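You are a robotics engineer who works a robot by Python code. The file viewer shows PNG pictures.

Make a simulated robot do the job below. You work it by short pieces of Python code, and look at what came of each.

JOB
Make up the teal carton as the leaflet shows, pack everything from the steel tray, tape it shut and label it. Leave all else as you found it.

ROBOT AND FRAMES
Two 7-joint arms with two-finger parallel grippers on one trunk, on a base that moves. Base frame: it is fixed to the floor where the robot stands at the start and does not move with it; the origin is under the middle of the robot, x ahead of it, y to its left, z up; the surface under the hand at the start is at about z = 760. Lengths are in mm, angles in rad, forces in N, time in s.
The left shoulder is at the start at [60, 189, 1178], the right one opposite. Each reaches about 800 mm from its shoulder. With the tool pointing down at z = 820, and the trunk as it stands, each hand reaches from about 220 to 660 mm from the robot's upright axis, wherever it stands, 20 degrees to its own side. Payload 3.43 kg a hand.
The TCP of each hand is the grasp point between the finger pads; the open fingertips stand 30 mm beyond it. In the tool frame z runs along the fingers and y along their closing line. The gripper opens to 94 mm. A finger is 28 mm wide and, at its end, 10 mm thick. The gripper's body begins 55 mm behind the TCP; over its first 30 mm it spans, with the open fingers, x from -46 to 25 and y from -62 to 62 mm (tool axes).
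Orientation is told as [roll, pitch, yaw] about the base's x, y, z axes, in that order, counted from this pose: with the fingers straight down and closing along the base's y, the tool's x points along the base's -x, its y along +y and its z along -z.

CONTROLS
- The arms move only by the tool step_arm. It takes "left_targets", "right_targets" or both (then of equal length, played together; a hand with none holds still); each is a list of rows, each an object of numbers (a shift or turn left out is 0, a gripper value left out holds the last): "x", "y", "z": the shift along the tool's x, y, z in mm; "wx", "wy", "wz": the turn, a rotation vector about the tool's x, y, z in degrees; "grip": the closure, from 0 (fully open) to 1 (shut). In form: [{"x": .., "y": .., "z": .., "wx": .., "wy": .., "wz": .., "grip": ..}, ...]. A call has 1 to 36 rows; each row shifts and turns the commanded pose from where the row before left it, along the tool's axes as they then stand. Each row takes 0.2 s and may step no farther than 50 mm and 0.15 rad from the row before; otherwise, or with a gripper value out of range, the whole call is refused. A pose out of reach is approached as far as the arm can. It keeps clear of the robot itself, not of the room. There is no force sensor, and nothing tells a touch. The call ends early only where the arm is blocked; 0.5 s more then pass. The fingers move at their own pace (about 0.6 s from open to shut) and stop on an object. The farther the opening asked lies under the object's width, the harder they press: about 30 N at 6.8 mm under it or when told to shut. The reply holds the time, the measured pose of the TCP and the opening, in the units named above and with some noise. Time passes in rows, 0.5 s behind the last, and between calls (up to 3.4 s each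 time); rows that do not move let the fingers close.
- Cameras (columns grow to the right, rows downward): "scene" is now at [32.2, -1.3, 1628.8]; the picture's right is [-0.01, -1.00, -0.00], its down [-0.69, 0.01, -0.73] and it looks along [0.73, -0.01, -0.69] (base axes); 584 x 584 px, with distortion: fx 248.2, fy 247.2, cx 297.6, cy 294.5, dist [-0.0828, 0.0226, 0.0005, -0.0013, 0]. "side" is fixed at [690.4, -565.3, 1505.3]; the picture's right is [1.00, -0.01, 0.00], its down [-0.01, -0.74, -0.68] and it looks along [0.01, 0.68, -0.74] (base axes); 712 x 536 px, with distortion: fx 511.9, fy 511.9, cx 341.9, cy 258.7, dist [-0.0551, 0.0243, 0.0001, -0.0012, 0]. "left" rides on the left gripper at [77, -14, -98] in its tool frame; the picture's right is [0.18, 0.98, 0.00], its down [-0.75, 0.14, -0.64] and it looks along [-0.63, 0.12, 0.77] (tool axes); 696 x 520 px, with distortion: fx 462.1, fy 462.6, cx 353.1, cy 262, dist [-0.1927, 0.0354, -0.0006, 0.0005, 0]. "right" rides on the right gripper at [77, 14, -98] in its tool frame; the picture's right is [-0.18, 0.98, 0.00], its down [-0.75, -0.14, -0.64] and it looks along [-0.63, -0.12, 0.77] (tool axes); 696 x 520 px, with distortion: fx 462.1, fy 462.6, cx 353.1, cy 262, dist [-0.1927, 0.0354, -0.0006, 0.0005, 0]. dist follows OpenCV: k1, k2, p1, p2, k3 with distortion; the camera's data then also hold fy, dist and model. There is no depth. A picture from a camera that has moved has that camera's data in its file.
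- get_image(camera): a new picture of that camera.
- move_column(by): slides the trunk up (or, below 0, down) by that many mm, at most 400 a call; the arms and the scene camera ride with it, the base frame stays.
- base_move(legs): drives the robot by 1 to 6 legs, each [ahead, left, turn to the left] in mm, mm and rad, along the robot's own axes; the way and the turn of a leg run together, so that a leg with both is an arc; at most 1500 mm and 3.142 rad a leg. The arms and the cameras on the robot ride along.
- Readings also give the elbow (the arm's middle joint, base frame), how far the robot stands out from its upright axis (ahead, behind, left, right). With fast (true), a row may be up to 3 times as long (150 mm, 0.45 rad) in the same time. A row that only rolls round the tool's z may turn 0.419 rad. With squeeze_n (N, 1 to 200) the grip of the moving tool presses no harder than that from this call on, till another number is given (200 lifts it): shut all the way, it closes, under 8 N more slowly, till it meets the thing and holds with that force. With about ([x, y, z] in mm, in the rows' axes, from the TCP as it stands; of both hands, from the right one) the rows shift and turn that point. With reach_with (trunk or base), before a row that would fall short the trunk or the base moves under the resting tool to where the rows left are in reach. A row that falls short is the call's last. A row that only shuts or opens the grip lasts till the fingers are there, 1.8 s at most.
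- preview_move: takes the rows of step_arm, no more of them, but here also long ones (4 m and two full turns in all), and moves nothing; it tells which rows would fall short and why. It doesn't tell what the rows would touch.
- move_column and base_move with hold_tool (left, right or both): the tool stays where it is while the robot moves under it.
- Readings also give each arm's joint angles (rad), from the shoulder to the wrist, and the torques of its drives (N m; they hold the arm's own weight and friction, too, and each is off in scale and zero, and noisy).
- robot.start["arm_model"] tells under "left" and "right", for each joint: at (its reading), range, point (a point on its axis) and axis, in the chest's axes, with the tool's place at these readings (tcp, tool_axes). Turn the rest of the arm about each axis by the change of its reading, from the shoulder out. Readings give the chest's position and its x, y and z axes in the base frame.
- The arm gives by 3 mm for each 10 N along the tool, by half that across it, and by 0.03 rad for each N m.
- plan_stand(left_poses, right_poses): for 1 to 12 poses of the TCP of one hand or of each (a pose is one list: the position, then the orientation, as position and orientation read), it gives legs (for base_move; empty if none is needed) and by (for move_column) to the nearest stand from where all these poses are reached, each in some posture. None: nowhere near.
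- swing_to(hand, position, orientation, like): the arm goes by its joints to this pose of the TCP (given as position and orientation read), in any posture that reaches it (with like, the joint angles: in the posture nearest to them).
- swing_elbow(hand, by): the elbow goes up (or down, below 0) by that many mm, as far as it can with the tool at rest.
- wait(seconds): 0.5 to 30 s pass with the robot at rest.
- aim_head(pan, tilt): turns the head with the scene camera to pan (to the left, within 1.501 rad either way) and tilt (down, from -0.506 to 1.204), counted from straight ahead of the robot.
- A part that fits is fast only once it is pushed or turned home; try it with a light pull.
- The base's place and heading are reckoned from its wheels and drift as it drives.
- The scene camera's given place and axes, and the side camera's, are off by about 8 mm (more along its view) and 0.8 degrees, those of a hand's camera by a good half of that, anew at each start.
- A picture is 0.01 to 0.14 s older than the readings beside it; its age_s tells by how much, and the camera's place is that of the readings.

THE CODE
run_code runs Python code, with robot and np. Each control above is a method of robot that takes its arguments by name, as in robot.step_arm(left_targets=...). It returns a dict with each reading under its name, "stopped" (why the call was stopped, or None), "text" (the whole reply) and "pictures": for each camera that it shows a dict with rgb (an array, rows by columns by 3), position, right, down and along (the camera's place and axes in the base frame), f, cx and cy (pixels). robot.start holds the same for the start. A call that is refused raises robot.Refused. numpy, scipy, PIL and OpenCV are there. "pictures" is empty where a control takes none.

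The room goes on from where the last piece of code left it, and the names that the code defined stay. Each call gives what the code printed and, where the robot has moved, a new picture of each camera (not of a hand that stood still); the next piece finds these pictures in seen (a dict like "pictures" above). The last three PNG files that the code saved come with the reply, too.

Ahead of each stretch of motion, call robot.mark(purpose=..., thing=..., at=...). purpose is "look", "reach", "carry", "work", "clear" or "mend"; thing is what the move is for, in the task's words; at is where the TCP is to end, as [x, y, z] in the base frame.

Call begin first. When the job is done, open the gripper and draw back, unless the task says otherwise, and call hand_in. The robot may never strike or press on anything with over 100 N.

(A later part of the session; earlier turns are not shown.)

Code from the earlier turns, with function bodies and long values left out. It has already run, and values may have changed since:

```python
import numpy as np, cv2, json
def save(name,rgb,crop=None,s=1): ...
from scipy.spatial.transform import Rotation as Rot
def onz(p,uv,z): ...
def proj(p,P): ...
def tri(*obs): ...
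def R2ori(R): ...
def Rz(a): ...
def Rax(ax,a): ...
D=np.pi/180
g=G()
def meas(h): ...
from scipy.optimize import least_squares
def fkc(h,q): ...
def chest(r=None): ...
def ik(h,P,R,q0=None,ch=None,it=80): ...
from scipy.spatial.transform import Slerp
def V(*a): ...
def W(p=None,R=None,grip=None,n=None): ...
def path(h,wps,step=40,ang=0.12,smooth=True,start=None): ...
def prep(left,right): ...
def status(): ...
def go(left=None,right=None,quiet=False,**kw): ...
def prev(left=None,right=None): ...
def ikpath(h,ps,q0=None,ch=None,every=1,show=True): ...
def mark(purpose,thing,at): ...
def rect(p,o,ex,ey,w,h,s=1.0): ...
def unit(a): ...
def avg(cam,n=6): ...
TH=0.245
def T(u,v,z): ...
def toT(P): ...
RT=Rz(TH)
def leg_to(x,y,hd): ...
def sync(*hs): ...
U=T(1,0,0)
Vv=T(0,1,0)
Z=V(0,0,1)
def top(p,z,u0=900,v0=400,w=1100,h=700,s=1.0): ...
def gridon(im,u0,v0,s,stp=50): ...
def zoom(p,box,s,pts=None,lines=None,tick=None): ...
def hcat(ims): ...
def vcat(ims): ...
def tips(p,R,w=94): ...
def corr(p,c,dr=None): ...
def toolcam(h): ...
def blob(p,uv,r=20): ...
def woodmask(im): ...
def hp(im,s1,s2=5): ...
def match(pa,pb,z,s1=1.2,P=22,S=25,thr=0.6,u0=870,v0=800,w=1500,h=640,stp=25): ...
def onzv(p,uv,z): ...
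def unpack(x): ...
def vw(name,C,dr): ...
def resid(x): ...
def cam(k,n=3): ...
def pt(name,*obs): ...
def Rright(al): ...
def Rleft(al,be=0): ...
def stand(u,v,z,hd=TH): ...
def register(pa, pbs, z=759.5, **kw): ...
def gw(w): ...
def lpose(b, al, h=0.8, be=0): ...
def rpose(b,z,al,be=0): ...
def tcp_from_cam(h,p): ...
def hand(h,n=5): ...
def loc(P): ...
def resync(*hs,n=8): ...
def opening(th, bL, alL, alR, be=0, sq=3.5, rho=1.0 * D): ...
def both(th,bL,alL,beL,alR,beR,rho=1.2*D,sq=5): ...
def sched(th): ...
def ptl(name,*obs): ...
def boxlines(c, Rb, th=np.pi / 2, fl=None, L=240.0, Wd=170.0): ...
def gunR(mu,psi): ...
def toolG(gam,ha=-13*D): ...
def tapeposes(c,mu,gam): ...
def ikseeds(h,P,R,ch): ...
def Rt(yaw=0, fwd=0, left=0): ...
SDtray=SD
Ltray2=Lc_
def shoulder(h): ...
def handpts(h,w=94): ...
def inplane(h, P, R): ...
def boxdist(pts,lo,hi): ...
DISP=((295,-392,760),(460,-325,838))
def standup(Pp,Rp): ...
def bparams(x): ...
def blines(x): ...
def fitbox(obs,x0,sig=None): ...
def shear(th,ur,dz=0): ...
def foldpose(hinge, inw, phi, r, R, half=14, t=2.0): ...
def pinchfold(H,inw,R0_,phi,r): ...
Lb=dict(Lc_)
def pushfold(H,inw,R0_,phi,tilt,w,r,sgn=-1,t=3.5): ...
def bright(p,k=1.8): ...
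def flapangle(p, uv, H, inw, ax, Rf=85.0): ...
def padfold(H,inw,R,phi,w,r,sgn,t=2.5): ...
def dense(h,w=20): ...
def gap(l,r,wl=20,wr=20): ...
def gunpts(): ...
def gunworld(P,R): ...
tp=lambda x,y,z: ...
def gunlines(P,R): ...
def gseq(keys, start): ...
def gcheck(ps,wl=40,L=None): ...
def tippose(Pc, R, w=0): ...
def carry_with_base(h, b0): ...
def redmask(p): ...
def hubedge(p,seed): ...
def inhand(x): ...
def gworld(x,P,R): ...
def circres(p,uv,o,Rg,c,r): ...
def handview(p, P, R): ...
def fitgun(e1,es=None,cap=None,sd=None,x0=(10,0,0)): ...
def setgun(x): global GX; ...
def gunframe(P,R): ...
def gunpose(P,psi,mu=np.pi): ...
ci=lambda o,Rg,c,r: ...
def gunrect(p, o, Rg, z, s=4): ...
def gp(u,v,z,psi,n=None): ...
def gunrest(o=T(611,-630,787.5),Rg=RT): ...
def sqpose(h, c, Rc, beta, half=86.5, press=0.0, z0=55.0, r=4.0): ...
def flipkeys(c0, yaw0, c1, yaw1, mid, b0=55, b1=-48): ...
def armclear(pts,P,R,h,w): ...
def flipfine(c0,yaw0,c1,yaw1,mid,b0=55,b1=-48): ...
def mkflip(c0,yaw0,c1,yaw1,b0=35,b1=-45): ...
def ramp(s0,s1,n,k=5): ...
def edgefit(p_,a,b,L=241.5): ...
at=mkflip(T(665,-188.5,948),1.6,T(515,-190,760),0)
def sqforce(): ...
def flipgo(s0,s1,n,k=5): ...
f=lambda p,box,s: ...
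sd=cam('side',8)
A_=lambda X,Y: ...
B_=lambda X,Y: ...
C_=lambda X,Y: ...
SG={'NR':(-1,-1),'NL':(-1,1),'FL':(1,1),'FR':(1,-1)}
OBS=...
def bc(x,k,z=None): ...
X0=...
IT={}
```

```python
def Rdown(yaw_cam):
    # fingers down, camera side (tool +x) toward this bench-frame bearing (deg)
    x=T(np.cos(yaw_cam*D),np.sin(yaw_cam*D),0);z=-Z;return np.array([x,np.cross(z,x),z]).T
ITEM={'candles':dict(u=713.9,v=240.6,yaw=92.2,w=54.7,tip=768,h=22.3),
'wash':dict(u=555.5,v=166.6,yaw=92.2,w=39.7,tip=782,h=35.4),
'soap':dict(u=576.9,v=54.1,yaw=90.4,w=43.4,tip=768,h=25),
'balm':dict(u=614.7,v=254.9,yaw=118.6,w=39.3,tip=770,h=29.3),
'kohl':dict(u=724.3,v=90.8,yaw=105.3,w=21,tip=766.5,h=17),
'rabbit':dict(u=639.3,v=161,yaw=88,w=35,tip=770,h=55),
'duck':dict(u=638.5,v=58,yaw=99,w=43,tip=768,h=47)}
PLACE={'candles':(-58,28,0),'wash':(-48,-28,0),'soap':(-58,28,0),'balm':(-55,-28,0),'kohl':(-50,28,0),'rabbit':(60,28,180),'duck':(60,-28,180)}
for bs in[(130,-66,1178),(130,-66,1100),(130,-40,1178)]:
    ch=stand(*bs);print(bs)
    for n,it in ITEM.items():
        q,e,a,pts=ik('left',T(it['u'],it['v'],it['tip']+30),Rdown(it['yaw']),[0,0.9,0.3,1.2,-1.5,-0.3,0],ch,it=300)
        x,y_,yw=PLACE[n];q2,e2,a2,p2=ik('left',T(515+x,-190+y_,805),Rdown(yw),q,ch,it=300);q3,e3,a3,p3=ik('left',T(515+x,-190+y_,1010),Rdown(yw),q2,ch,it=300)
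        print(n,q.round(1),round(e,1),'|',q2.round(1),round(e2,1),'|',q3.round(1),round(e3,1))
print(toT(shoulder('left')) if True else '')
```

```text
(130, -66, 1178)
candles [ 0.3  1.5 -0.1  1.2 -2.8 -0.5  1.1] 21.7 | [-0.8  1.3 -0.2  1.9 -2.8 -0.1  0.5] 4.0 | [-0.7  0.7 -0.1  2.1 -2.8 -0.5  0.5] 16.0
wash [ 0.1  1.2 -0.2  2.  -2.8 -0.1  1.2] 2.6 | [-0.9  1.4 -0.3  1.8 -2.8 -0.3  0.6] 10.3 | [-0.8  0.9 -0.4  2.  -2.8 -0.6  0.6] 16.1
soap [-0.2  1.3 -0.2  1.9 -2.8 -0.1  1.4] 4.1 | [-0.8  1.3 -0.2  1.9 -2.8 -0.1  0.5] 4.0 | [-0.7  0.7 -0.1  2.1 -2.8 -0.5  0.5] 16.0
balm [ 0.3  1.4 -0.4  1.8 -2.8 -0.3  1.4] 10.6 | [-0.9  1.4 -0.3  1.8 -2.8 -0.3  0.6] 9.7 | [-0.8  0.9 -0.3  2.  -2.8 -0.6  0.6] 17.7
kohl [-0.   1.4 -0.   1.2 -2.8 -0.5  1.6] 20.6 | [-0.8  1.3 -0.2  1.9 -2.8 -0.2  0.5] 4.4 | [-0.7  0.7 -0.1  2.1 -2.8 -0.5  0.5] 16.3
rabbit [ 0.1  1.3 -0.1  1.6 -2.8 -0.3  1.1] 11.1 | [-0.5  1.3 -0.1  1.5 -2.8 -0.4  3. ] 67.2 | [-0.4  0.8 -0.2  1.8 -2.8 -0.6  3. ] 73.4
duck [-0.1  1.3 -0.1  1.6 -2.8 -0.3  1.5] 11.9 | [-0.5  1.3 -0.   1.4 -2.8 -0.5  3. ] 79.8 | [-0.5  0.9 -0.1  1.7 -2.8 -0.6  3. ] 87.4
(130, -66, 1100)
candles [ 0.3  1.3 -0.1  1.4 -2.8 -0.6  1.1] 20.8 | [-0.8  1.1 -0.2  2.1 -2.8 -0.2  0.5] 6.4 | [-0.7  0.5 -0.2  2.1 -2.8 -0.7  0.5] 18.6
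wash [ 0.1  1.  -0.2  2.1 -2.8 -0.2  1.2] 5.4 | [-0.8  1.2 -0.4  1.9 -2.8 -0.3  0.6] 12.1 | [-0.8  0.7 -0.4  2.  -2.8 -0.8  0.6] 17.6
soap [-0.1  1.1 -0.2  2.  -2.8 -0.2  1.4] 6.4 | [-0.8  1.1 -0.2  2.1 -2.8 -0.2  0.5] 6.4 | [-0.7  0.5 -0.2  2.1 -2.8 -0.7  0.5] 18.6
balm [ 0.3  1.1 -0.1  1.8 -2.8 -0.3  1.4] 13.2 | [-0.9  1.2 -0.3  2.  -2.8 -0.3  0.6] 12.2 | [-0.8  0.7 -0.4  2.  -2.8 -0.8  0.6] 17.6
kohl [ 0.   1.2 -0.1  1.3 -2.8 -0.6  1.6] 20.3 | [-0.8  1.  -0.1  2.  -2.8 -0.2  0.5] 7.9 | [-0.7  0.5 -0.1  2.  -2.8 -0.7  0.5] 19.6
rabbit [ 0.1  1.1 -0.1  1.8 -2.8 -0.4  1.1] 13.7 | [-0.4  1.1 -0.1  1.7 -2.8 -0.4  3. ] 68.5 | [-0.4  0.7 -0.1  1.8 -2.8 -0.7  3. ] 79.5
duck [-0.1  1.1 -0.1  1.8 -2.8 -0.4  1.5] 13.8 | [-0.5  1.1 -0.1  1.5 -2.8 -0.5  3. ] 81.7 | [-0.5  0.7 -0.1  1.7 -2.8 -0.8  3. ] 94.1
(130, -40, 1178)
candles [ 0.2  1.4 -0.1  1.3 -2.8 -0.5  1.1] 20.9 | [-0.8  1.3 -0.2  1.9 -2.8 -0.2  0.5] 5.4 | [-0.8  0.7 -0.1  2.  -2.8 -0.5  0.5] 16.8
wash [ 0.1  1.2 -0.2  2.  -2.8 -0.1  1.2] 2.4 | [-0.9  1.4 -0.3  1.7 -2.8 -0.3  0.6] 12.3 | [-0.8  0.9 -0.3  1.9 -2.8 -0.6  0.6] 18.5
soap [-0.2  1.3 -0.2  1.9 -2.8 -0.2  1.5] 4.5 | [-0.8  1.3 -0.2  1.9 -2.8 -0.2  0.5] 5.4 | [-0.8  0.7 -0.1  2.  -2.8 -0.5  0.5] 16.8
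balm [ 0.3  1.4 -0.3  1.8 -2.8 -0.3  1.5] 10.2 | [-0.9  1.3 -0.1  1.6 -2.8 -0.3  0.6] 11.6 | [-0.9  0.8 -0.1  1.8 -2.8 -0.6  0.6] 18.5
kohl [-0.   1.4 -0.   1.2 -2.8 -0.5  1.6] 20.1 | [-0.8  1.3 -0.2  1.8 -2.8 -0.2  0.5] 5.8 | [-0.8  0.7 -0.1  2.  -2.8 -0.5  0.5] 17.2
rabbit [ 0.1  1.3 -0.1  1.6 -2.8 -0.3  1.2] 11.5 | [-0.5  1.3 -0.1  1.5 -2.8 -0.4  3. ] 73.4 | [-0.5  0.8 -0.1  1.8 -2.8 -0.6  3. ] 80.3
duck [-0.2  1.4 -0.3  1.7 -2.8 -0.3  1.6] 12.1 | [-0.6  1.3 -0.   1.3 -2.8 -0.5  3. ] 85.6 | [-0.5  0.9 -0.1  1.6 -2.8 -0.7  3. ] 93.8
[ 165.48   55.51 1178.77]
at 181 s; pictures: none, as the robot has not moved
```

```python
for bs in[(130,-66,1178)]:
    ch=stand(*bs);print(bs)
    for n,it in ITEM.items():
        q,e,a,pts=ik('left',T(it['u'],it['v'],it['tip']+30),Rdown(it['yaw']),[0,1.2,0.2,1.5,0,0.3,-1.5],ch,it=300)
        q1,e1_,a,_=ik('left',T(it['u'],it['v'],1000),Rdown(it['yaw']),q,ch,it=300)
        x,y_,yw=PLACE[n];sd_=[-0.6,0.8,0.2,1.8,0,0.5,-2.5 if yw==0 else 0.5]
        q3,e3,a3,p3=ik('left',T(515+x,-190+y_,1010),Rdown(yw),sd_,ch,it=300);q2,e2,a2,p2=ik('left',T(515+x,-190+y_,805),Rdown(yw),q3,ch,it=300)
        print(n,q.round(1),round(e,1),q1.round(1),round(e1_,1),'|',q3.round(1),round(e3,1),q2.round(1),round(e2,1),toT(p2[3]).round(),toT(p2[5]).round())
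```

```text
(130, -66, 1178)
candles [ 0.2  1.5 -0.1  0.9 -0.   0.8 -1.8] 0.1 [ 0.2  1.1 -0.2  1.3 -0.   0.9 -1.8] 6.1 | [-0.8  0.6  0.1  1.9  0.   0.6 -2.3] 0.0 [-0.8  1.   0.3  1.6  0.   0.2 -2.3] 0.0 [ 394.  -95. 1267.] [ 457. -162. 1010.]
wash [ 0.1  1.   0.3  1.7 -0.   0.1 -1.6] 0.0 [ 0.1  0.5  0.1  2.  -0.   0.5 -1.7] 0.0 | [-0.9  0.7  0.   1.7  0.   0.7 -2.3] 0.0 [-0.9  1.2  0.2  1.4  0.   0.4 -2.3] 0.0 [ 383. -116. 1248.] [ 467. -218. 1010.]
soap [-0.2  1.1  0.2  1.6  0.   0.2 -1.4] 0.0 [-0.2  0.6  0.1  1.9  0.   0.6 -1.4] 0.0 | [-0.8  0.6  0.1  1.9  0.   0.6 -2.3] 0.0 [-0.8  1.   0.3  1.6  0.   0.2 -2.3] 0.0 [ 394.  -95. 1267.] [ 457. -162. 1010.]
balm [ 0.3  1.2  0.1  1.4 -0.   0.4 -1.4] 0.0 [ 0.3  0.7  0.   1.7 -0.   0.7 -1.4] 0.0 | [-0.9  0.7  0.1  1.7  0.   0.7 -2.2] 0.0 [-0.9  1.1  0.2  1.5  0.   0.4 -2.2] 0.0 [ 380. -117. 1250.] [ 460. -218. 1010.]
kohl [-0.1  1.5 -0.1  0.9 -0.   0.8 -1.2] 0.0 [-0.1  1.1 -0.2  1.3 -0.   0.9 -1.2] 5.6 | [-0.8  0.6  0.1  1.9  0.   0.6 -2.3] 0.0 [-0.8  1.1  0.2  1.6  0.   0.2 -2.3] 0.0 [ 398.  -93. 1265.] [ 465. -162. 1010.]
rabbit [ 0.1  1.2  0.1  1.4 -0.   0.4 -1.7] 0.0 [ 0.1  0.8  0.   1.6 -0.   0.7 -1.7] 0.0 | [-0.6  0.8 -0.   1.5  0.   0.8  0.6] 0.0 [-0.6  1.3  0.1  1.3  0.   0.5  0.6] 0.0 [ 441.  -64. 1226.] [ 575. -162. 1010.]
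duck [-0.1  1.2  0.1  1.4  0.   0.4 -1.3] 0.0 [-0.1  0.8  0.   1.6  0.   0.7 -1.3] 0.0 | [-0.7  1.  -0.2  1.4  0.   0.9  0.7] 0.8 [-0.7  1.5 -0.1  1.1  0.   0.7  0.7] 0.0 [ 429.  -89. 1201.] [ 575. -218. 1010.]
at 181 s; pictures: none, as the robot has not moved
```

```python
cK=at(200.5)
Pl1,Rl1=sqpose('left',*cK,half=88.85,r=2,press=-7);Pr1,Rr1=sqpose('right',*cK,half=88.85,r=2,press=-7)
Rl2=RT@Rax((1,0,0),15*D)@RT.T@Rl1;Rl3=RT@Rax((1,0,0),22*D)@RT.T@Rl1@Rz(0.5)
print(RT.T@Rl2[:,2],RT.T@Rl3)
psl=path('left',[W(Pl1,Rl1,n=2),W(Pl1+Z*45+Vv*2,Rl2,n=3),W(Pl1+Z*165+Vv*12+U*15,Rl3,n=6)])
RR=Rt(np.pi,0,20*D)
psr=path('right',[W(Pr1,Rr1,n=2),W(Pr1+Z*50-Vv*22,Rr1,n=2),W(T(535,-450,1010),RR,1.0,n=12)])
o=ikpath('left',psl,every=3);print([round(armclear(oo[3],x[0],x[1],'left',64)) for oo,x in zip(o,psl)],[round(boxdist(x[0]+dense('left',64)@x[1].T,(392,-277,760),(638,-103,949))) for x in psl])
o=ikpath('right',psr,every=4);print([round(boxdist(x[0]+dense('right',64)@x[1].T,*DISP)) for x in psr],[round(boxdist(x[0]+dense('right',64)@x[1].T,(392,-277,760),(638,-103,949))) for x in psr])
```

```text
[-0.   -0.5  -0.87] [[-0.48 -0.88 -0.  ]
 [-0.81  0.44 -0.39]
 [ 0.34 -0.19 -0.92]]
0 [516.  58. 853.] [ 0.05  0.77  0.79  1.4  -1.8  -0.81 -2.9 ] 0.1 0.0 elbow [ 404.  175. 1259.]
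3 [515.  64. 879.] [-0.01  0.63  0.75  1.54 -1.87 -0.65 -2.77] 0.0 0.0 elbow [ 395.  156. 1303.]
6 [516.  68. 934.] [-0.06  0.48  0.64  1.68 -2.11 -0.57 -2.63] 0.0 0.0 elbow [ 374.  137. 1359.]
9 [523.  75. 995.] [-0.08  0.36  0.52  1.75 -2.37 -0.63 -2.58] 0.0 0.0 elbow [ 345.  129. 1402.]
10 [ 527.   78. 1018.] [-0.08  0.32  0.48  1.76 -2.46 -0.66 -2.56] 0.0 0.0 elbow [ 333.  126. 1415.]
[21, 19, 28, 43, 63, 77, 88, 89, 92, 102, 113] [3, 8, 10, 12, 14, 12, 11, 10, 13, 33, 55]
0 [ 574. -174.  853.] [ 0.37  0.74  0.91  1.21 -2.15 -0.91 -2.81] 0.0 0.0 elbow [ 502. -302. 1248.]
4 [ 585. -213.  918.] [ 0.46  0.56  0.85  1.34 -2.27 -0.96 -2.61] 0.0 0.0 elbow [ 483. -323. 1304.]
8 [ 598. -250.  969.] [ 0.51  0.41  0.74  1.5  -2.37 -0.89 -2.01] 0.0 0.0 elbow [ 456. -328. 1358.]
12 [ 614. -284. 1002.] [ 0.52  0.38  0.59  1.55 -2.57 -0.87 -1.31] 0.0 0.0 elbow [ 445. -326. 1387.]
15 [ 628. -307. 1010.] [ 0.5   0.44  0.49  1.51 -2.75 -0.9  -0.77] 0.0 0.0 elbow [ 452. -325. 1388.]
[14, 12, 15, 36, 52, 69, 85, 100, 113, 126, 137, 144, 151, 157, 163, 168] [0, 8, 19, 30, 36, 42, 48, 55, 63, 73, 84, 94, 104, 113, 122, 130]
at 181 s; pictures: none, as the robot has not moved
```

```python
Rl3=RT@Rax((1,0,0),15*D)@RT.T@Rl1@Rz(-0.7)
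psl=path('left',[W(Pl1,Rl1,n=2),W(Pl1+Z*45+Vv*3,Rl2,n=3),W(Pl1+Z*120+Vv*10+U*5,Rl2@Rz(-0.15),n=3),W(Pl1+Z*175+Vv*12+U*25,Rl3,gw(75),n=5)])
RR=Rt(np.pi,0,32*D)
psr=path('right',[W(Pr1,Rr1,n=2),W(Pr1+Z*50-Vv*22,Rr1,n=2),W(T(530,-440,1010),RR,1.0,n=12)])
o=ikpath('left',psl,every=4);cl=[round(armclear(oo[3],x[0],x[1],'left',64)) for oo,x in zip(o,psl)];cb=[round(boxdist(x[0]+dense('left',64)@x[1].T,(392,-277,760),(638,-103,949))) for x in psl];print(cl,cb)
o=ikpath('right',psr,every=20)
if min(cl)>15 and min(cb[2:])>6:
    mark('clear','teal carton',psl[-1][0]);go(left=psl,right=psr)
    tb=T(130,-66,0);mark('reach','candles box',T(714,240,900))
    g.r=robot.base_move(legs=[leg_to(tb[0],tb[1],TH)]);print(g.r['stopped']);resync();status()
    sd=cam('side',6);sc=cam('scene',6);ll=cam('left')
```

```text
0 [516.  58. 853.] [ 0.05  0.77  0.79  1.4  -1.8  -0.81 -2.9 ] 0.1 0.0 elbow [ 404.  175. 1259.]
4 [514.  66. 898.] [-0.05  0.56  0.7   1.62 -1.96 -0.57 -2.64] 0.1 0.0 elbow [ 388.  144. 1328.]
8 [520.  76. 989.] [-0.02  0.42  0.47  1.81 -2.2  -0.66 -2.12] 0.0 0.0 elbow [ 352.  142. 1396.]
12 [ 536.   81. 1028.] [-0.02  0.43  0.32  1.82 -2.31 -0.75 -1.53] 0.0 0.0 elbow [ 342.  140. 1415.]
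[21, 19, 28, 42, 63, 77, 87, 89, 98, 109, 121, 127, 132] [3, 8, 10, 12, 15, 15, 16, 18, 30, 44, 53, 61, 65]
0 [ 574. -174.  853.] [ 0.37  0.74  0.91  1.21 -2.15 -0.91 -2.81] 0.0 0.0 elbow [ 502. -302. 1248.]
15 [ 621. -298. 1010.] [ 0.57  0.5   0.51  1.45 -2.6  -1.07 -0.92] 0.0 0.0 elbow [ 460. -343. 1372.]
left [ 538.2   80.4 1027.8] ori [0.36 0.39 2.59] w 75.1 | err [ 1.7 -0.3 -0.3] 0.002 q [-0.02  0.42  0.34  1.81 -2.31 -0.74 -1.52] tq [ -0.27 -11.45  -8.04  -3.21   0.28  -0.23  -0.04]
right [ 623.9 -299.4 1010.2] ori [-0.56  0.01 -2.9 ] w 0.0 | err [ 3.  -1.1  0.2] 0.007 q [ 0.57  0.5   0.51  1.44 -2.6  -1.07 -0.92] tq [ -0.25 -12.36  -9.77  -3.44   0.5   -0.56  -0.06]
t 184.8 base [130.2, -99.0, 0.256] chest [137.6, -103.9, 1178.8] stopped None
None
left [ 552.8  144.6 1027. ] ori [0.36 0.39 2.58] w 75.1 | err [-0.7  1.9  0.2] 0.002 q [-0.02  0.42  0.34  1.81 -2.31 -0.75 -1.52] tq [ -1.06 -11.71  -7.73  -3.35   0.35  -0.17  -0.05]
right [ 634.8 -235.4 1009.5] ori [-0.56 -0.   -2.91] w 0.0 | err [-0.2 -1.1 -0.2] 0.002 q [ 0.57  0.51  0.51  1.44 -2.61 -1.07 -0.91] tq [  0.82 -12.38  -9.76  -3.     0.36  -0.66  -0.05]
t 186.3 base [147.2, -38.2, 0.245] chest [149.0, -34.6, 1178.2] stopped None
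at 186 s; pictures: scene, right, left, side
```

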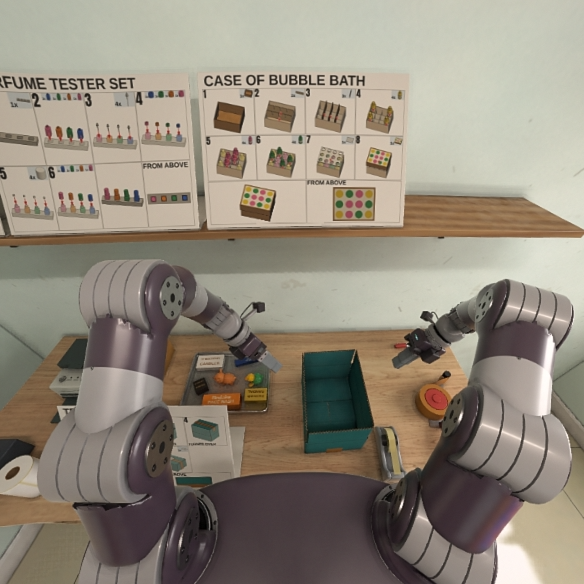

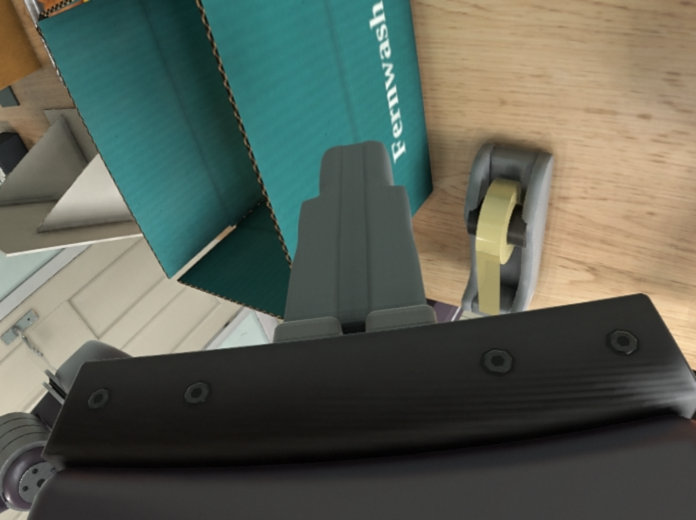

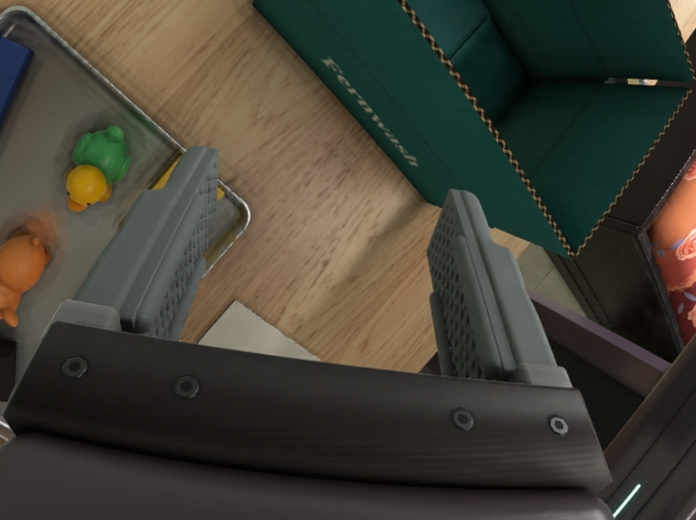

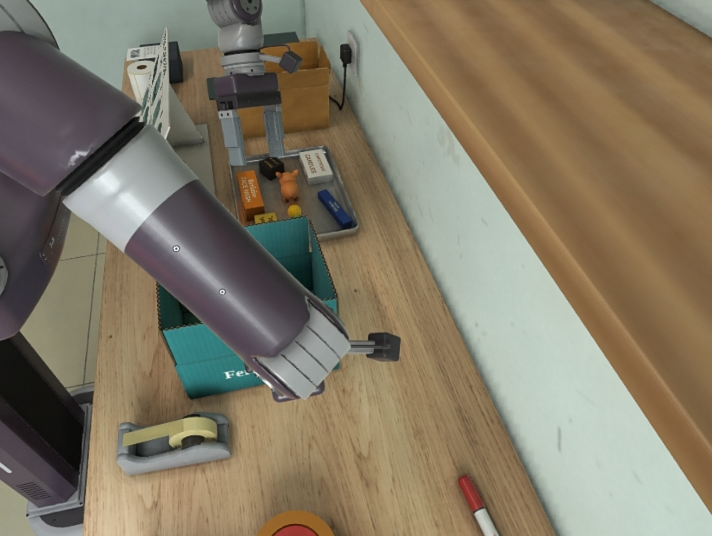

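```python
rr=cam('right')
for nm,p_,uv in[('sc FL',sc,(303,352.5)),('sc FR',sc,(355.5,349.5)),('sc NR',sc,(372,425.5)),('sc NL',sc,(307,431)),('l NL',ll,(571,254)),('l NR',ll,(694,88)),('r NL',rr,(171,278)),('r FL',rr,(49,21)),('sd FL',sd,(309,218)),('sd FR',sd,(338,297)),('sd NR',sd,(159,331))]: print(nm,toT(onz(p_,uv,947)).round(1))
print('duck head',toT(onz(ll,(88,186),797)).round(1),'tail',toT(onz(ll,(116,134),790)).round(1),'l bottom NL',toT(onz(ll,(427,202),761)).round(1),'FL',toT(onz(ll,(252,4),761)).round(1))
rim=[[T(515+a*120,-190+b*85,947) for a,b in((1,1),(1,-1),(-1,-1),(-1,1),(1,1))]]
save('a.png',zoom(sc,(285,335,390,460),8,lines=rim))
it=ITEM['candles'];Ppg=T(it['u'],it['v'],880);Rpg=Rdown(it['yaw'])
qg,e,a,_=ik('left',Ppg,Rpg,[0.2,1.3,0,1.1,0,0.8,-1.8],it=300);print(qg,e)
q0=np.array(g.r['left_joint angles']);c,C=chest()
for f in np.linspace(0,1,9):
    p,R,pts,ax=fkc('left',q0+(qg-q0)*f);P=c+C@p;R=C@R;H=np.array([toT(x) for x in P+dense('left',75)@R.T])
    print(toT(P).round(),(RT.T@R[:,2]).round(2),'zmin',H[:,2].min().round(),'umax',H[:,0].max().round(),round(armclear(pts@C.T+c,P,R,'left',75)),round(boxdist(P+dense('left',75)@R.T,(392,-277,760),(638,-103,949))))
```

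```text
sc FL [ 631.2 -104.5  947. ]
sc FR [ 637.7 -272.7  947. ]
sc NR [ 403.7 -271.4  947. ]
sc NL [ 396.7 -105.2  947. ]
l NL [ 400.7 -105.1  947. ]
l NR [ 401.3 -272.3  947. ]
r NL [ 397.6 -105.5  947. ]
r FL [ 627.7 -121.3  947. ]
sd FL [ 635.1 -111.4  947. ]
sd FR [ 642.4 -277.5  947. ]
sd NR [ 400.5 -277.9  947. ]
duck head [631.5  78.9 797. ] tail [640.   39.1 790. ] l bottom NL [ 395.  -103.3  761. ] FL [ 634.4 -103.   761. ]
[ 0.23  1.26 -0.02  1.09 -0.    0.81 -1.76] 0.030391137031764777
[ 569.    7. 1027.] [-0.   -0.5  -0.86] zmin 980.0 umax 659.0 114 94
[ 657.   25. 1024.] [ 0.29 -0.47 -0.83] zmin 980.0 umax 725.0 162 98
[ 727.   69. 1020.] [ 0.52 -0.33 -0.79] zmin 979.0 umax 770.0 196 150
[ 772.  127. 1012.] [ 0.63 -0.12 -0.77] zmin 971.0 umax 804.0 202 208
[790. 186. 995.] [ 0.62  0.09 -0.78] zmin 954.0 umax 837.0 204 250
[783. 234. 969.] [ 0.51  0.24 -0.83] zmin 927.0 umax 839.0 201 283
[762. 261. 937.] [ 0.33  0.28 -0.9 ] zmin 896.0 umax 820.0 195 303
[735. 262. 905.] [ 0.15  0.2  -0.97] zmin 867.0 umax 790.0 185 308
[714. 241. 880.] [ 0. -0. -1.] zmin 850.0 umax 768.0 171 297
at 186 s; pictures: a.png
```

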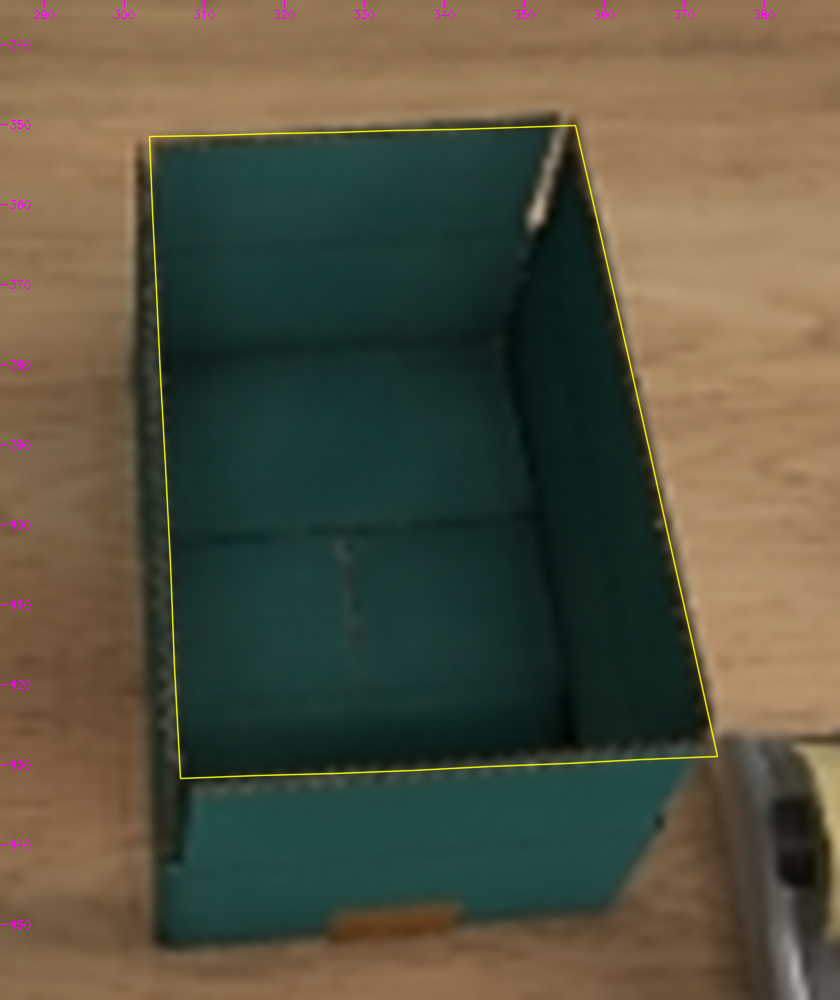

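```python
def swingsim(h,qg,w=75,n=7):
    q0=np.array(g.r[h+'_joint angles']);c,C=chest();o=[]
    for f in np.linspace(0,1,n):
        p,R,pts,ax=fkc(h,q0+(qg-q0)*f);P=c+C@p;R=C@R;H=np.array([toT(x) for x in P+dense(h,w)@R.T])
        o.append((toT(P).round(),H[:,0].max().round(),H[:,2].min().round(),H[:,2].max().round()))
    return o
for P_,R_ in[(T(650,130,965),RT@Rax((0,1,0),-25*D)@RT.T@Rdown(30)),(T(660,170,950),RT@Rax((0,1,0),-20*D)@RT.T@Rdown(60)),(T(620,120,960),Rdown(60))]:
    qg,e,a,_=ik('left',P_,R_,[0.1,0.8,0.2,1.6,0,0.3,-2.2],it=300);print(qg,round(e,1))
    for x in swingsim('left',qg): print('  ',x)
```

```text
[ 0.03  0.62  0.21  1.92 -0.23 -0.05 -2.41] 0.0
   (array([ 569.,    7., 1027.]), np.float64(659.0), np.float64(980.0), np.float64(1269.0))
   (array([ 613.,    0., 1030.]), np.float64(688.0), np.float64(984.0), np.float64(1261.0))
   (array([ 651.,   15., 1029.]), np.float64(708.0), np.float64(984.0), np.float64(1253.0))
   (array([ 676.,   44., 1021.]), np.float64(718.0), np.float64(977.0), np.float64(1244.0))
   (array([ 684.,   79., 1006.]), np.float64(716.0), np.float64(962.0), np.float64(1235.0))
   (array([674., 110., 986.]), np.float64(712.0), np.float64(943.0), np.float64(1224.0))
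   (array([650., 130., 965.]), np.float64(696.0), np.float64(922.0), np.float64(1213.0))
[ 0.13  0.65  0.31  1.72  0.34  0.13 -2.55] 0.0
   (array([ 569.,    7., 1027.]), np.float64(659.0), np.float64(980.0), np.float64(1269.0))
   (array([ 634.,    8., 1033.]), np.float64(702.0), np.float64(988.0), np.float64(1261.0))
   (array([ 686.,   42., 1033.]), np.float64(729.0), np.float64(989.0), np.float64(1252.0))
   (array([ 712.,   93., 1022.]), np.float64(742.0), np.float64(977.0), np.float64(1242.0))
   (array([ 709.,  141., 1001.]), np.float64(753.0), np.float64(955.0), np.float64(1230.0))
   (array([686., 169., 974.]), np.float64(740.0), np.float64(928.0), np.float64(1217.0))
   (array([660., 170., 950.]), np.float64(717.0), np.float64(905.0), np.float64(1202.0))
[ 0.    0.71  0.17  1.68 -0.    0.58 -2.09] 0.0
   (array([ 569.,    7., 1027.]), np.float64(659.0), np.float64(980.0), np.float64(1269.0))
   (array([ 643.,   13., 1031.]), np.float64(709.0), np.float64(987.0), np.float64(1264.0))
   (array([ 694.,   49., 1030.]), np.float64(737.0), np.float64(988.0), np.float64(1259.0))
   (array([ 713.,   97., 1019.]), np.float64(746.0), np.float64(978.0), np.float64(1252.0))
   (array([698., 135., 998.]), np.float64(744.0), np.float64(959.0), np.float64(1243.0))
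   (array([661., 145., 975.]), np.float64(713.0), np.float64(939.0), np.float64(1229.0))
   (array([620., 120., 960.]), np.float64(678.0), np.float64(930.0), np.float64(1210.0))
at 186 s; pictures: none, as the robot has not moved
```

```python
DO=V(-4,3,0)
P_,R_=T(672,190,935),RT@Rax((0,1,0),-13*D)@RT.T@Rdown(68)
qg,e,a,_=ik('left',P_,R_,[0.1,0.8,0.2,1.6,0,0.3,-2.2],it=300);print(qg,e,max(x[1] for x in swingsim('left',qg)))
it=ITEM['candles'];Ppg=T(it['u']+DO[0],it['v']+DO[1],862);Rpg=Rdown(it['yaw'])
mark('reach','candles box',Ppg)
g.r=robot.swing_to(hand='left',position=[float(x) for x in P_],orientation=[float(x) for x in R2ori(R_)],like=[float(x) for x in qg]);print(g.r['stopped'])
resync('left');print(g.r['left_joint angles'])
if g.r['left_joint angles'][5]>0.05:
    go(left=path('left',[W(Ppg,Rpg,gw(70),n=4)]))
    ll=cam('left');Lc1=ll
    def boxl(x,dz=0): return [[bc(x,k)+Z*dz for k in('NR','NL','FL','FR','NR')]]
    sh=lambda x:x+np.r_[DO[:2],0,0,0,0]
    save('a.png',zoom(ll,(0,0,696,520),1.8,lines=sum([boxl(sh(IT[n])) for n in IT],[])))
```

```text
[ 0.16  0.8   0.19  1.6   0.11  0.33 -2.22] 0.010623913549432868 772.0
None
[0.171, 0.796, 0.197, 1.593, 0.124, 0.335, -2.243]
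left [629.1 409.  863.3] ori [-0.   -0.   -1.28] w 69.9 | err [-0.5  0.5  1.3] 0.008 q [ 0.25  1.26  0.04  1.07  0.    0.78 -1.77] tq [ -0.84 -17.52  -9.43  -4.14  -0.11   0.15   0.  ]
right [ 633.8 -237.1 1011. ] ori [-0.56 -0.   -2.91] w 0.0 | err [-1.2 -2.8  1.3] 0.002 q [ 0.57  0.5   0.51  1.44 -2.6  -1.07 -0.92] tq [  0.03 -12.37  -9.82  -3.25   0.4   -0.66  -0.05]
t 190.4 base [147.2, -38.3, 0.245] chest [150.3, -35.3, 1178.2] stopped None
at 190 s; pictures: scene, left, side, a.png
```

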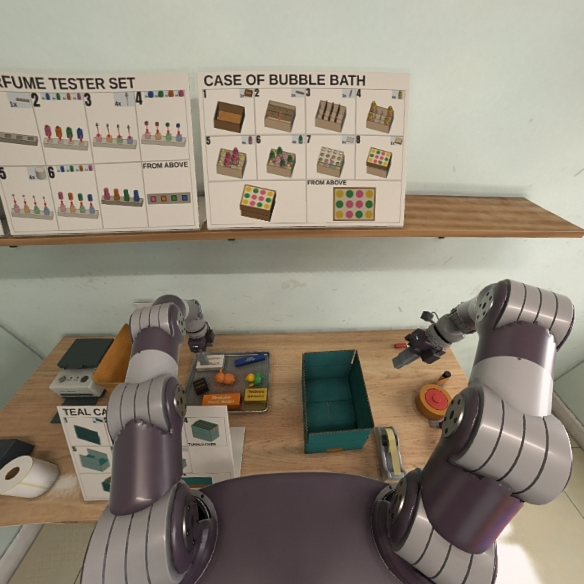

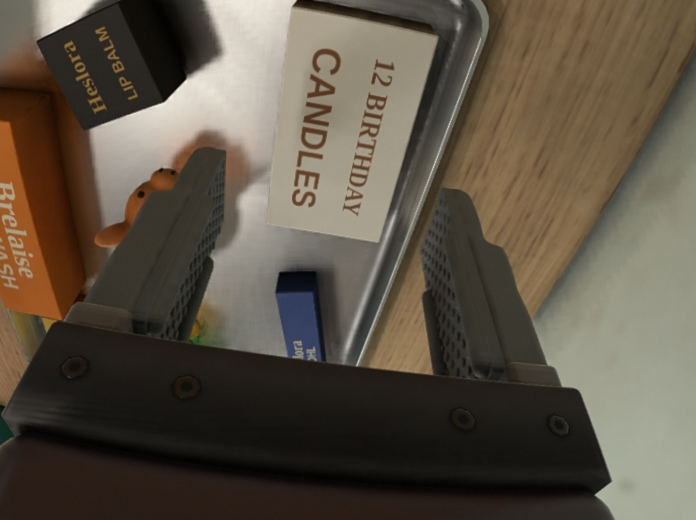

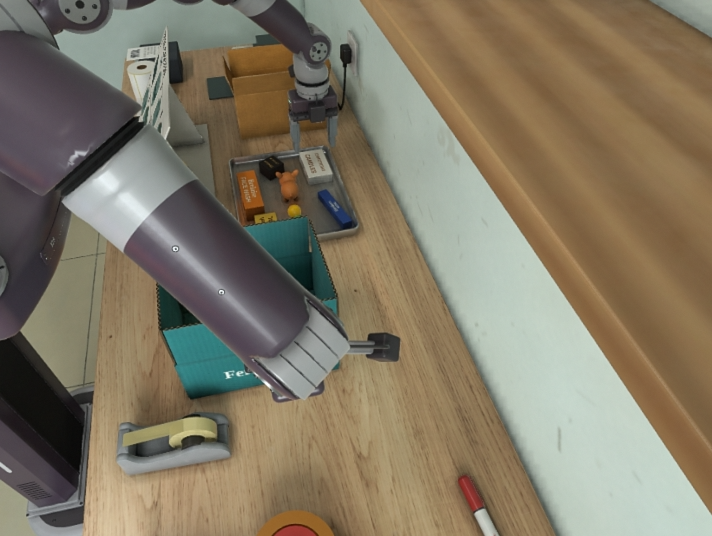

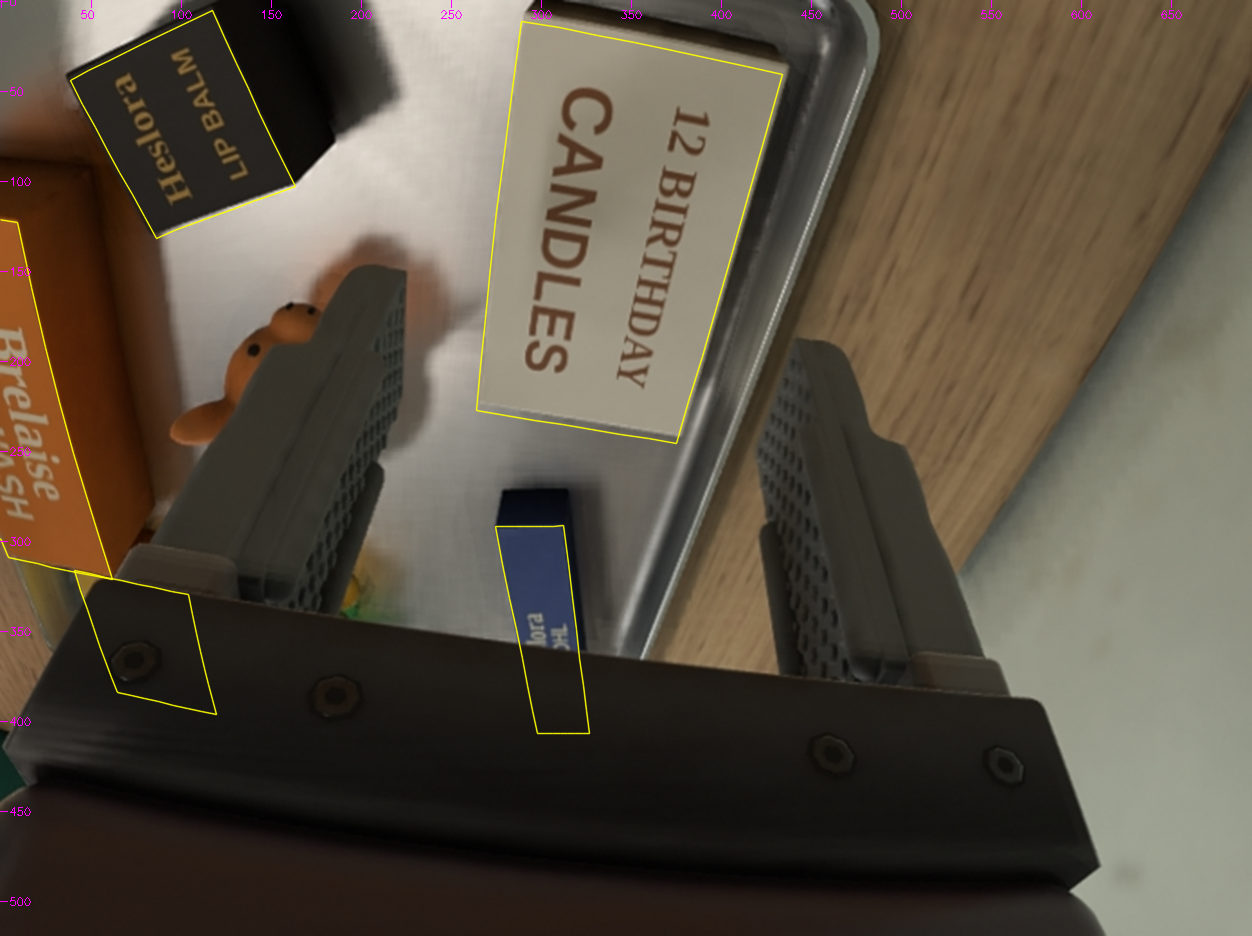

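```python
im=top(ll,779,u0=780,v0=330,w=200,h=110,s=6).copy()
for u in range(680,781,10): cv2.line(im,(0,(780-u)*6),(14,(780-u)*6),(255,0,255),1);cv2.putText(im,str(u),(16,(780-u)*6+4),0,0.45,(255,0,255),1)
save('a.png',im);print(toT(ll['position']))
```

```text
[697.87 327.72 963.44]
at 190 s; pictures: a.png
```

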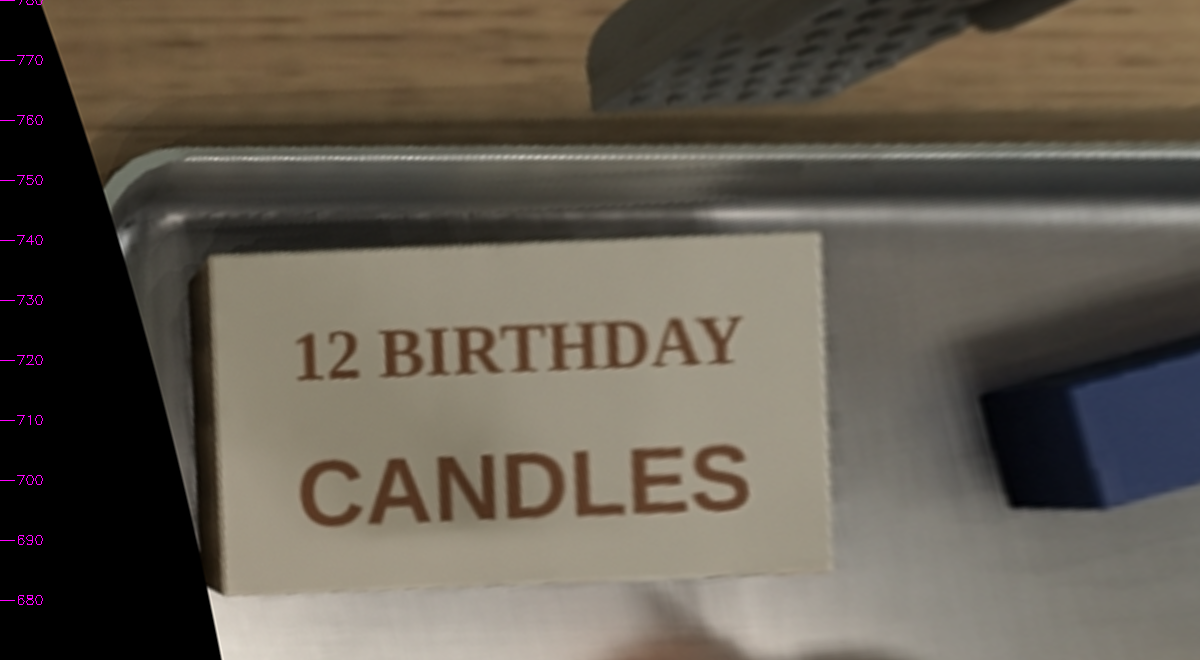

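```python
CC=V(517,-188,0);FLOOR=766.5;TRAYZ=762.5
def Rplace(bearing,tilt): return RT@Rax((1,0,0),tilt*D)@RT.T@Rdown(bearing)
def insidecheck(ps,w):
    m=99
    for x in ps:
        H=np.array([toT(p) for p in x[0]+dense('left',w)@x[1].T]);H=H[H[:,2]<950]
        if len(H)==0: continue
        d=np.abs(H[:,:2]-CC[:2]);ins=(d[:,0]<120)&(d[:,1]<85)
        di=np.minimum(118-d[:,0],83-d[:,1]);do=np.linalg.norm(np.maximum(d-V(122,87,0)[:2],0),axis=1)
        m=min(m,np.where(ins,di,do).min())
    return round(m,1)
def grasp(name,P,R,sq=15):
    mark('reach',name,P)
    go(left=path('left',[W(P+Z*14,R,n=2),W(P,R,n=2)]),quiet=True)
    go(left=[(P,R,1.0)],squeeze_n=sq,quiet=True);print('grip',g.r['left_grip_width'],'err',(meas('left')[0]-P).round(1))
    return g.r['left_grip_width']
def carrypath(x,y_,bearing,tilt,base,under):
    P,R=g.cmd['left'];p=toT(P);Rp=Rplace(bearing,tilt);Pp=T(CC[0]+x,CC[1]+y_,base+under+1.5+abs(tilt)*0.45)
    zt=947+24+under;Pt=Pp-Rp[:,2]*(zt-Pp[2]);pt_=toT(Pt);S=Slerp([0,1],Rot.from_matrix([R,Rp]))
    um=min(p[0],640)*0.6+pt_[0]*0.4;um=max(um,530) if p[1]>110 else um
    wps=[W(P+Z*55,R,n=3),W(T(um,max(p[1]*0.35,25),zt-22),S(0.5).as_matrix(),n=6),W(T(pt_[0]*0.8+um*0.2,-95,zt+8),S(0.88).as_matrix(),n=4),W(Pt-Z*4,Rp,n=3),W(Pp-Rp[:,2]*22,Rp,n=5),W(Pp,Rp,n=2)]
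    return path('left',wps)
def carry(name,ps,w,under,half):
    o=ikpath('left',ps,show=False);Q=np.array([x[0] for x in o])
    lc=min(armclear(oo[3],x[0],x[1],'left',w) for oo,x in zip(o,ps));ic=insidecheck(ps,w);gp_=min(gap(x,meas('right'),w,0) for x in ps[::2])
    # the item itself against the flaps
    m=99
    for x in ps:
        H=np.array([toT(x[0]+x[1]@V(a*half[0],b*half[1],under)) for a in(-1,0,1) for b in(-1,1)]);H=H[H[:,2]<950]
        if len(H):
            d=np.abs(H[:,:2]-CC[:2]);ins=(d[:,0]<120)&(d[:,1]<85);m=min(m,np.where(ins,np.minimum(118-d[:,0],83-d[:,1]),np.linalg.norm(np.maximum(d-V(122,87,0)[:2],0),axis=1)).min())
    print('J6',Q[:,5].min().round(2),Q[:,5].max().round(2),'ik',round(max(x[1] for x in o),1),'leaf',round(lc),'inside',ic,'item',round(m),'gap',round(gp_))
    if lc>25 and ic>2 and m>4 and gp_>30 and max(x[1] for x in o)<3:
        mark('carry',name,ps[-1][0]);return go(left=ps)
    print('NOT RUN');return False
it=ITEM['candles'];Pk=T(707.3,it['v']+DO[1]+1.5,801);Rk=Rdown(it['yaw'])
mark('reach','candles box',Pk)
go(left=path('left',[W(Pk+Z*22,Rk,gw(66),n=2),W(Pk,Rk,n=3)]),quiet=True);print((meas('left')[0]-Pk).round(1))
go(left=[(Pk,Rk,1.0)],squeeze_n=15)
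w=g.r['left_grip_width']
if 48<w<58:
    ps=carrypath(-56,30,0,4,FLOOR,38.5);print([toT(x[0]).round().tolist() for x in ps[::2]],RT.T@ps[-1][1][:,2])
    carry('candles box',ps,w+8,38.5,(50,28))
```

```text
[0.6 1.7 0.3]
left [626.1 410.8 802.4] ori [-0.    0.   -1.28] w 54.7 | err [-0.6  1.5  1.4] 0.005 q [ 0.25  1.42  0.04  0.94  0.    0.74 -1.77] tq [  0.12 -17.58  -9.43  -3.88  -0.2    0.21   0.05]
right [ 634.  -236.6 1010.6] ori [-0.56 -0.   -2.91] w 0.0 | err [-1.  -2.3  0.9] 0.002 q [ 0.57  0.5   0.51  1.44 -2.6  -1.07 -0.92] tq [ -0.01 -11.91 -10.36  -3.48   0.44  -0.66  -0.09]
t 193.4 base [147.2, -38.3, 0.245] chest [149.4, -38.4, 1179.4] stopped None
[[707.0, 245.0, 818.0], [707.0, 245.0, 856.0], [681.0, 219.0, 903.0], [623.0, 158.0, 953.0], [568.0, 86.0, 988.0], [520.0, -6.0, 1008.0], [482.0, -95.0, 1018.0], [465.0, -159.0, 1011.0], [461.0, -171.0, 985.0], [461.0, -165.0, 900.0], [461.0, -160.0, 830.0], [461.0, -158.0, 808.0]] [ 0.    0.07 -1.  ]
J6 0.29 0.78 ik 0.1 leaf 79 inside 7.7 item 12 gap 151
left [488.4 -41.5 807.3] ori [-0.07  0.   -2.89] w 54.7 | err [ 2.8 -0.  -1. ] 0.004 q [-0.82  0.96  0.39  1.54 -0.17  0.29 -2.15] tq [ -0.36 -14.58  -7.31  -2.14  -0.13   0.21   0.05]
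right [ 634.4 -237.8 1010.5] ori [-0.56 -0.   -2.91] w 0.0 | err [-0.6 -3.5  0.8] 0.004 q [ 0.56  0.5   0.51  1.44 -2.6  -1.07 -0.91] tq [  0.17 -11.7  -10.21  -3.89   0.43  -0.69  -0.05]
t 199.6 base [147.2, -38.3, 0.245] chest [148.8, -38.9, 1179.1] stopped None
at 200 s; pictures: scene, left, side
```

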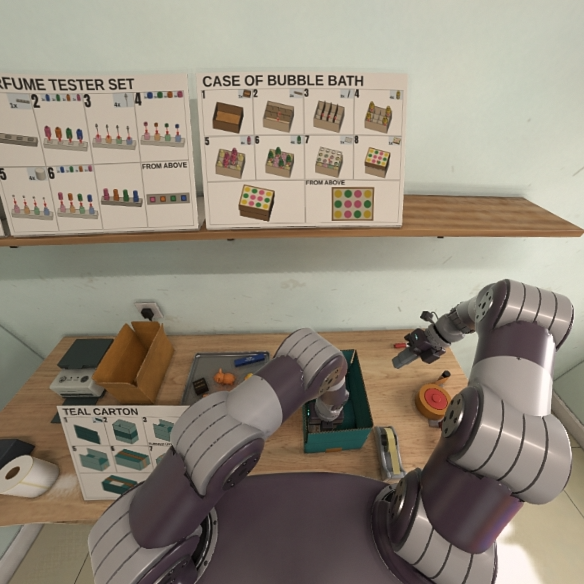

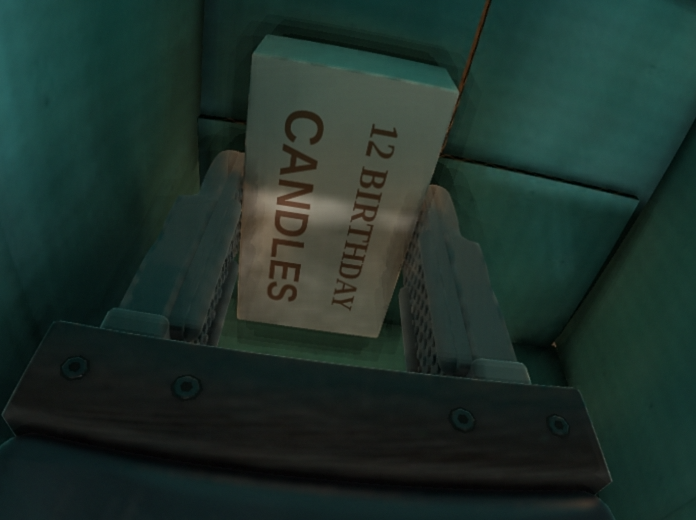

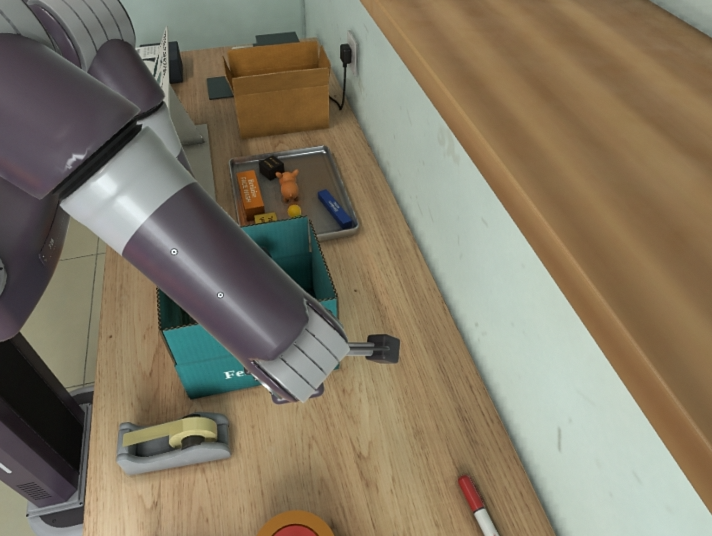

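```python
def fetch(name,Pk,Rk,wopen,wrel,sq=15):
    P,R=g.cmd['left'];p=toT(P);k=toT(Pk);S=Slerp([0,1],Rot.from_matrix([R,Rk]))
    Pt=P-R[:,2]*(992-P[2]);um=max(535,k[0]*0.6+p[0]*0.4) if k[1]>110 else k[0]*0.6+p[0]*0.4
    up=[W(P-R[:,2]*25,R,n=2),W(Pt,R,n=4)]
    wps=up+[W(T(p[0]*0.8+um*0.2,-100,1012),S(0.15).as_matrix(),gw(wopen),n=3),W(T(um,max(k[1]*0.4,22),975),S(0.62).as_matrix(),n=5),W(Pk+Z*62,Rk,n=6 if k[1]>110 else 5),W(Pk+Z*16,Rk,n=2),W(Pk,Rk,n=2)]
    ps=path('left',wps);o=ikpath('left',ps,show=False);Q=np.array([x[0] for x in o])
    lc=min(armclear(oo[3],x[0],x[1],'left',wopen) for oo,x in zip(o,ps));ic=min(insidecheck(ps[:6],wrel),insidecheck(ps[6:],wopen))
    print(name,'J6',Q[:,5].min().round(2),Q[:,5].max().round(2),'ik',round(max(x[1] for x in o),1),'leaf',round(lc),'inside',ic)
    if not(lc>25 and ic>2 and max(x[1] for x in o)<3): print('NOT RUN');return None
    mark('clear','packed item',Pt);go(left=[(P,R,gw(wrel))],quiet=True)
    mark('reach',name,Pk)
    if not go(left=ps,quiet=True): return None
    g.pre=cam('left',1);e=meas('left')[0]-Pk;print('err',e.round(1))
    if np.linalg.norm(e)>5: return None
    go(left=[(Pk,Rk,1.0)],squeeze_n=sq,quiet=True);w=g.r['left_grip_width'];print('grip',w);return w
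def target(n,du=0,dv=0):
    it=ITEM[n];return T(it['u']+DO[0]+du,it['v']+DO[1]+dv,it['tip']+30),Rdown(it['yaw']),it['tip']+30-TRAYZ
ITEM['wash']['tip']=783
Pk,Rk,under=target('wash',0,0.5)
w=fetch('face wash box',Pk,Rk,50,63)
if w and 33<w<43:
    carry('face wash box',carrypath(-47,-35,0,-4,FLOOR,under),w+8,under,(62,20))
```

```text
face wash box J6 0.15 0.66 ik 0.1 leaf 52 inside 8.1
err [-0.8  0.6 -1.2]
grip 39.5
J6 0.16 0.63 ik 0.1 leaf 44 inside 5.0 item 9 gap 109
left [ 510.3 -100.6  820. ] ori [ 0.07  0.   -2.89] w 38.7 | err [ 0.2  1.7 -0.3] 0.006 q [-0.86  0.98  0.4   1.39  0.14  0.31 -2.4 ] tq [ -0.64 -14.57  -8.64  -3.04  -0.11   0.16   0.  ]
right [ 634.7 -237.4 1010.3] ori [-0.56 -0.   -2.91] w 0.0 | err [-0.3 -3.1  0.6] 0.004 q [ 0.56  0.49  0.56  1.4  -2.6  -1.07 -0.91] tq [ -0.16 -12.13  -9.99  -3.5    0.47  -0.65  -0.06]
t 213.9 base [147.2, -38.3, 0.245] chest [150.1, -38.8, 1182.1] stopped None
at 214 s; pictures: scene, left, side
```

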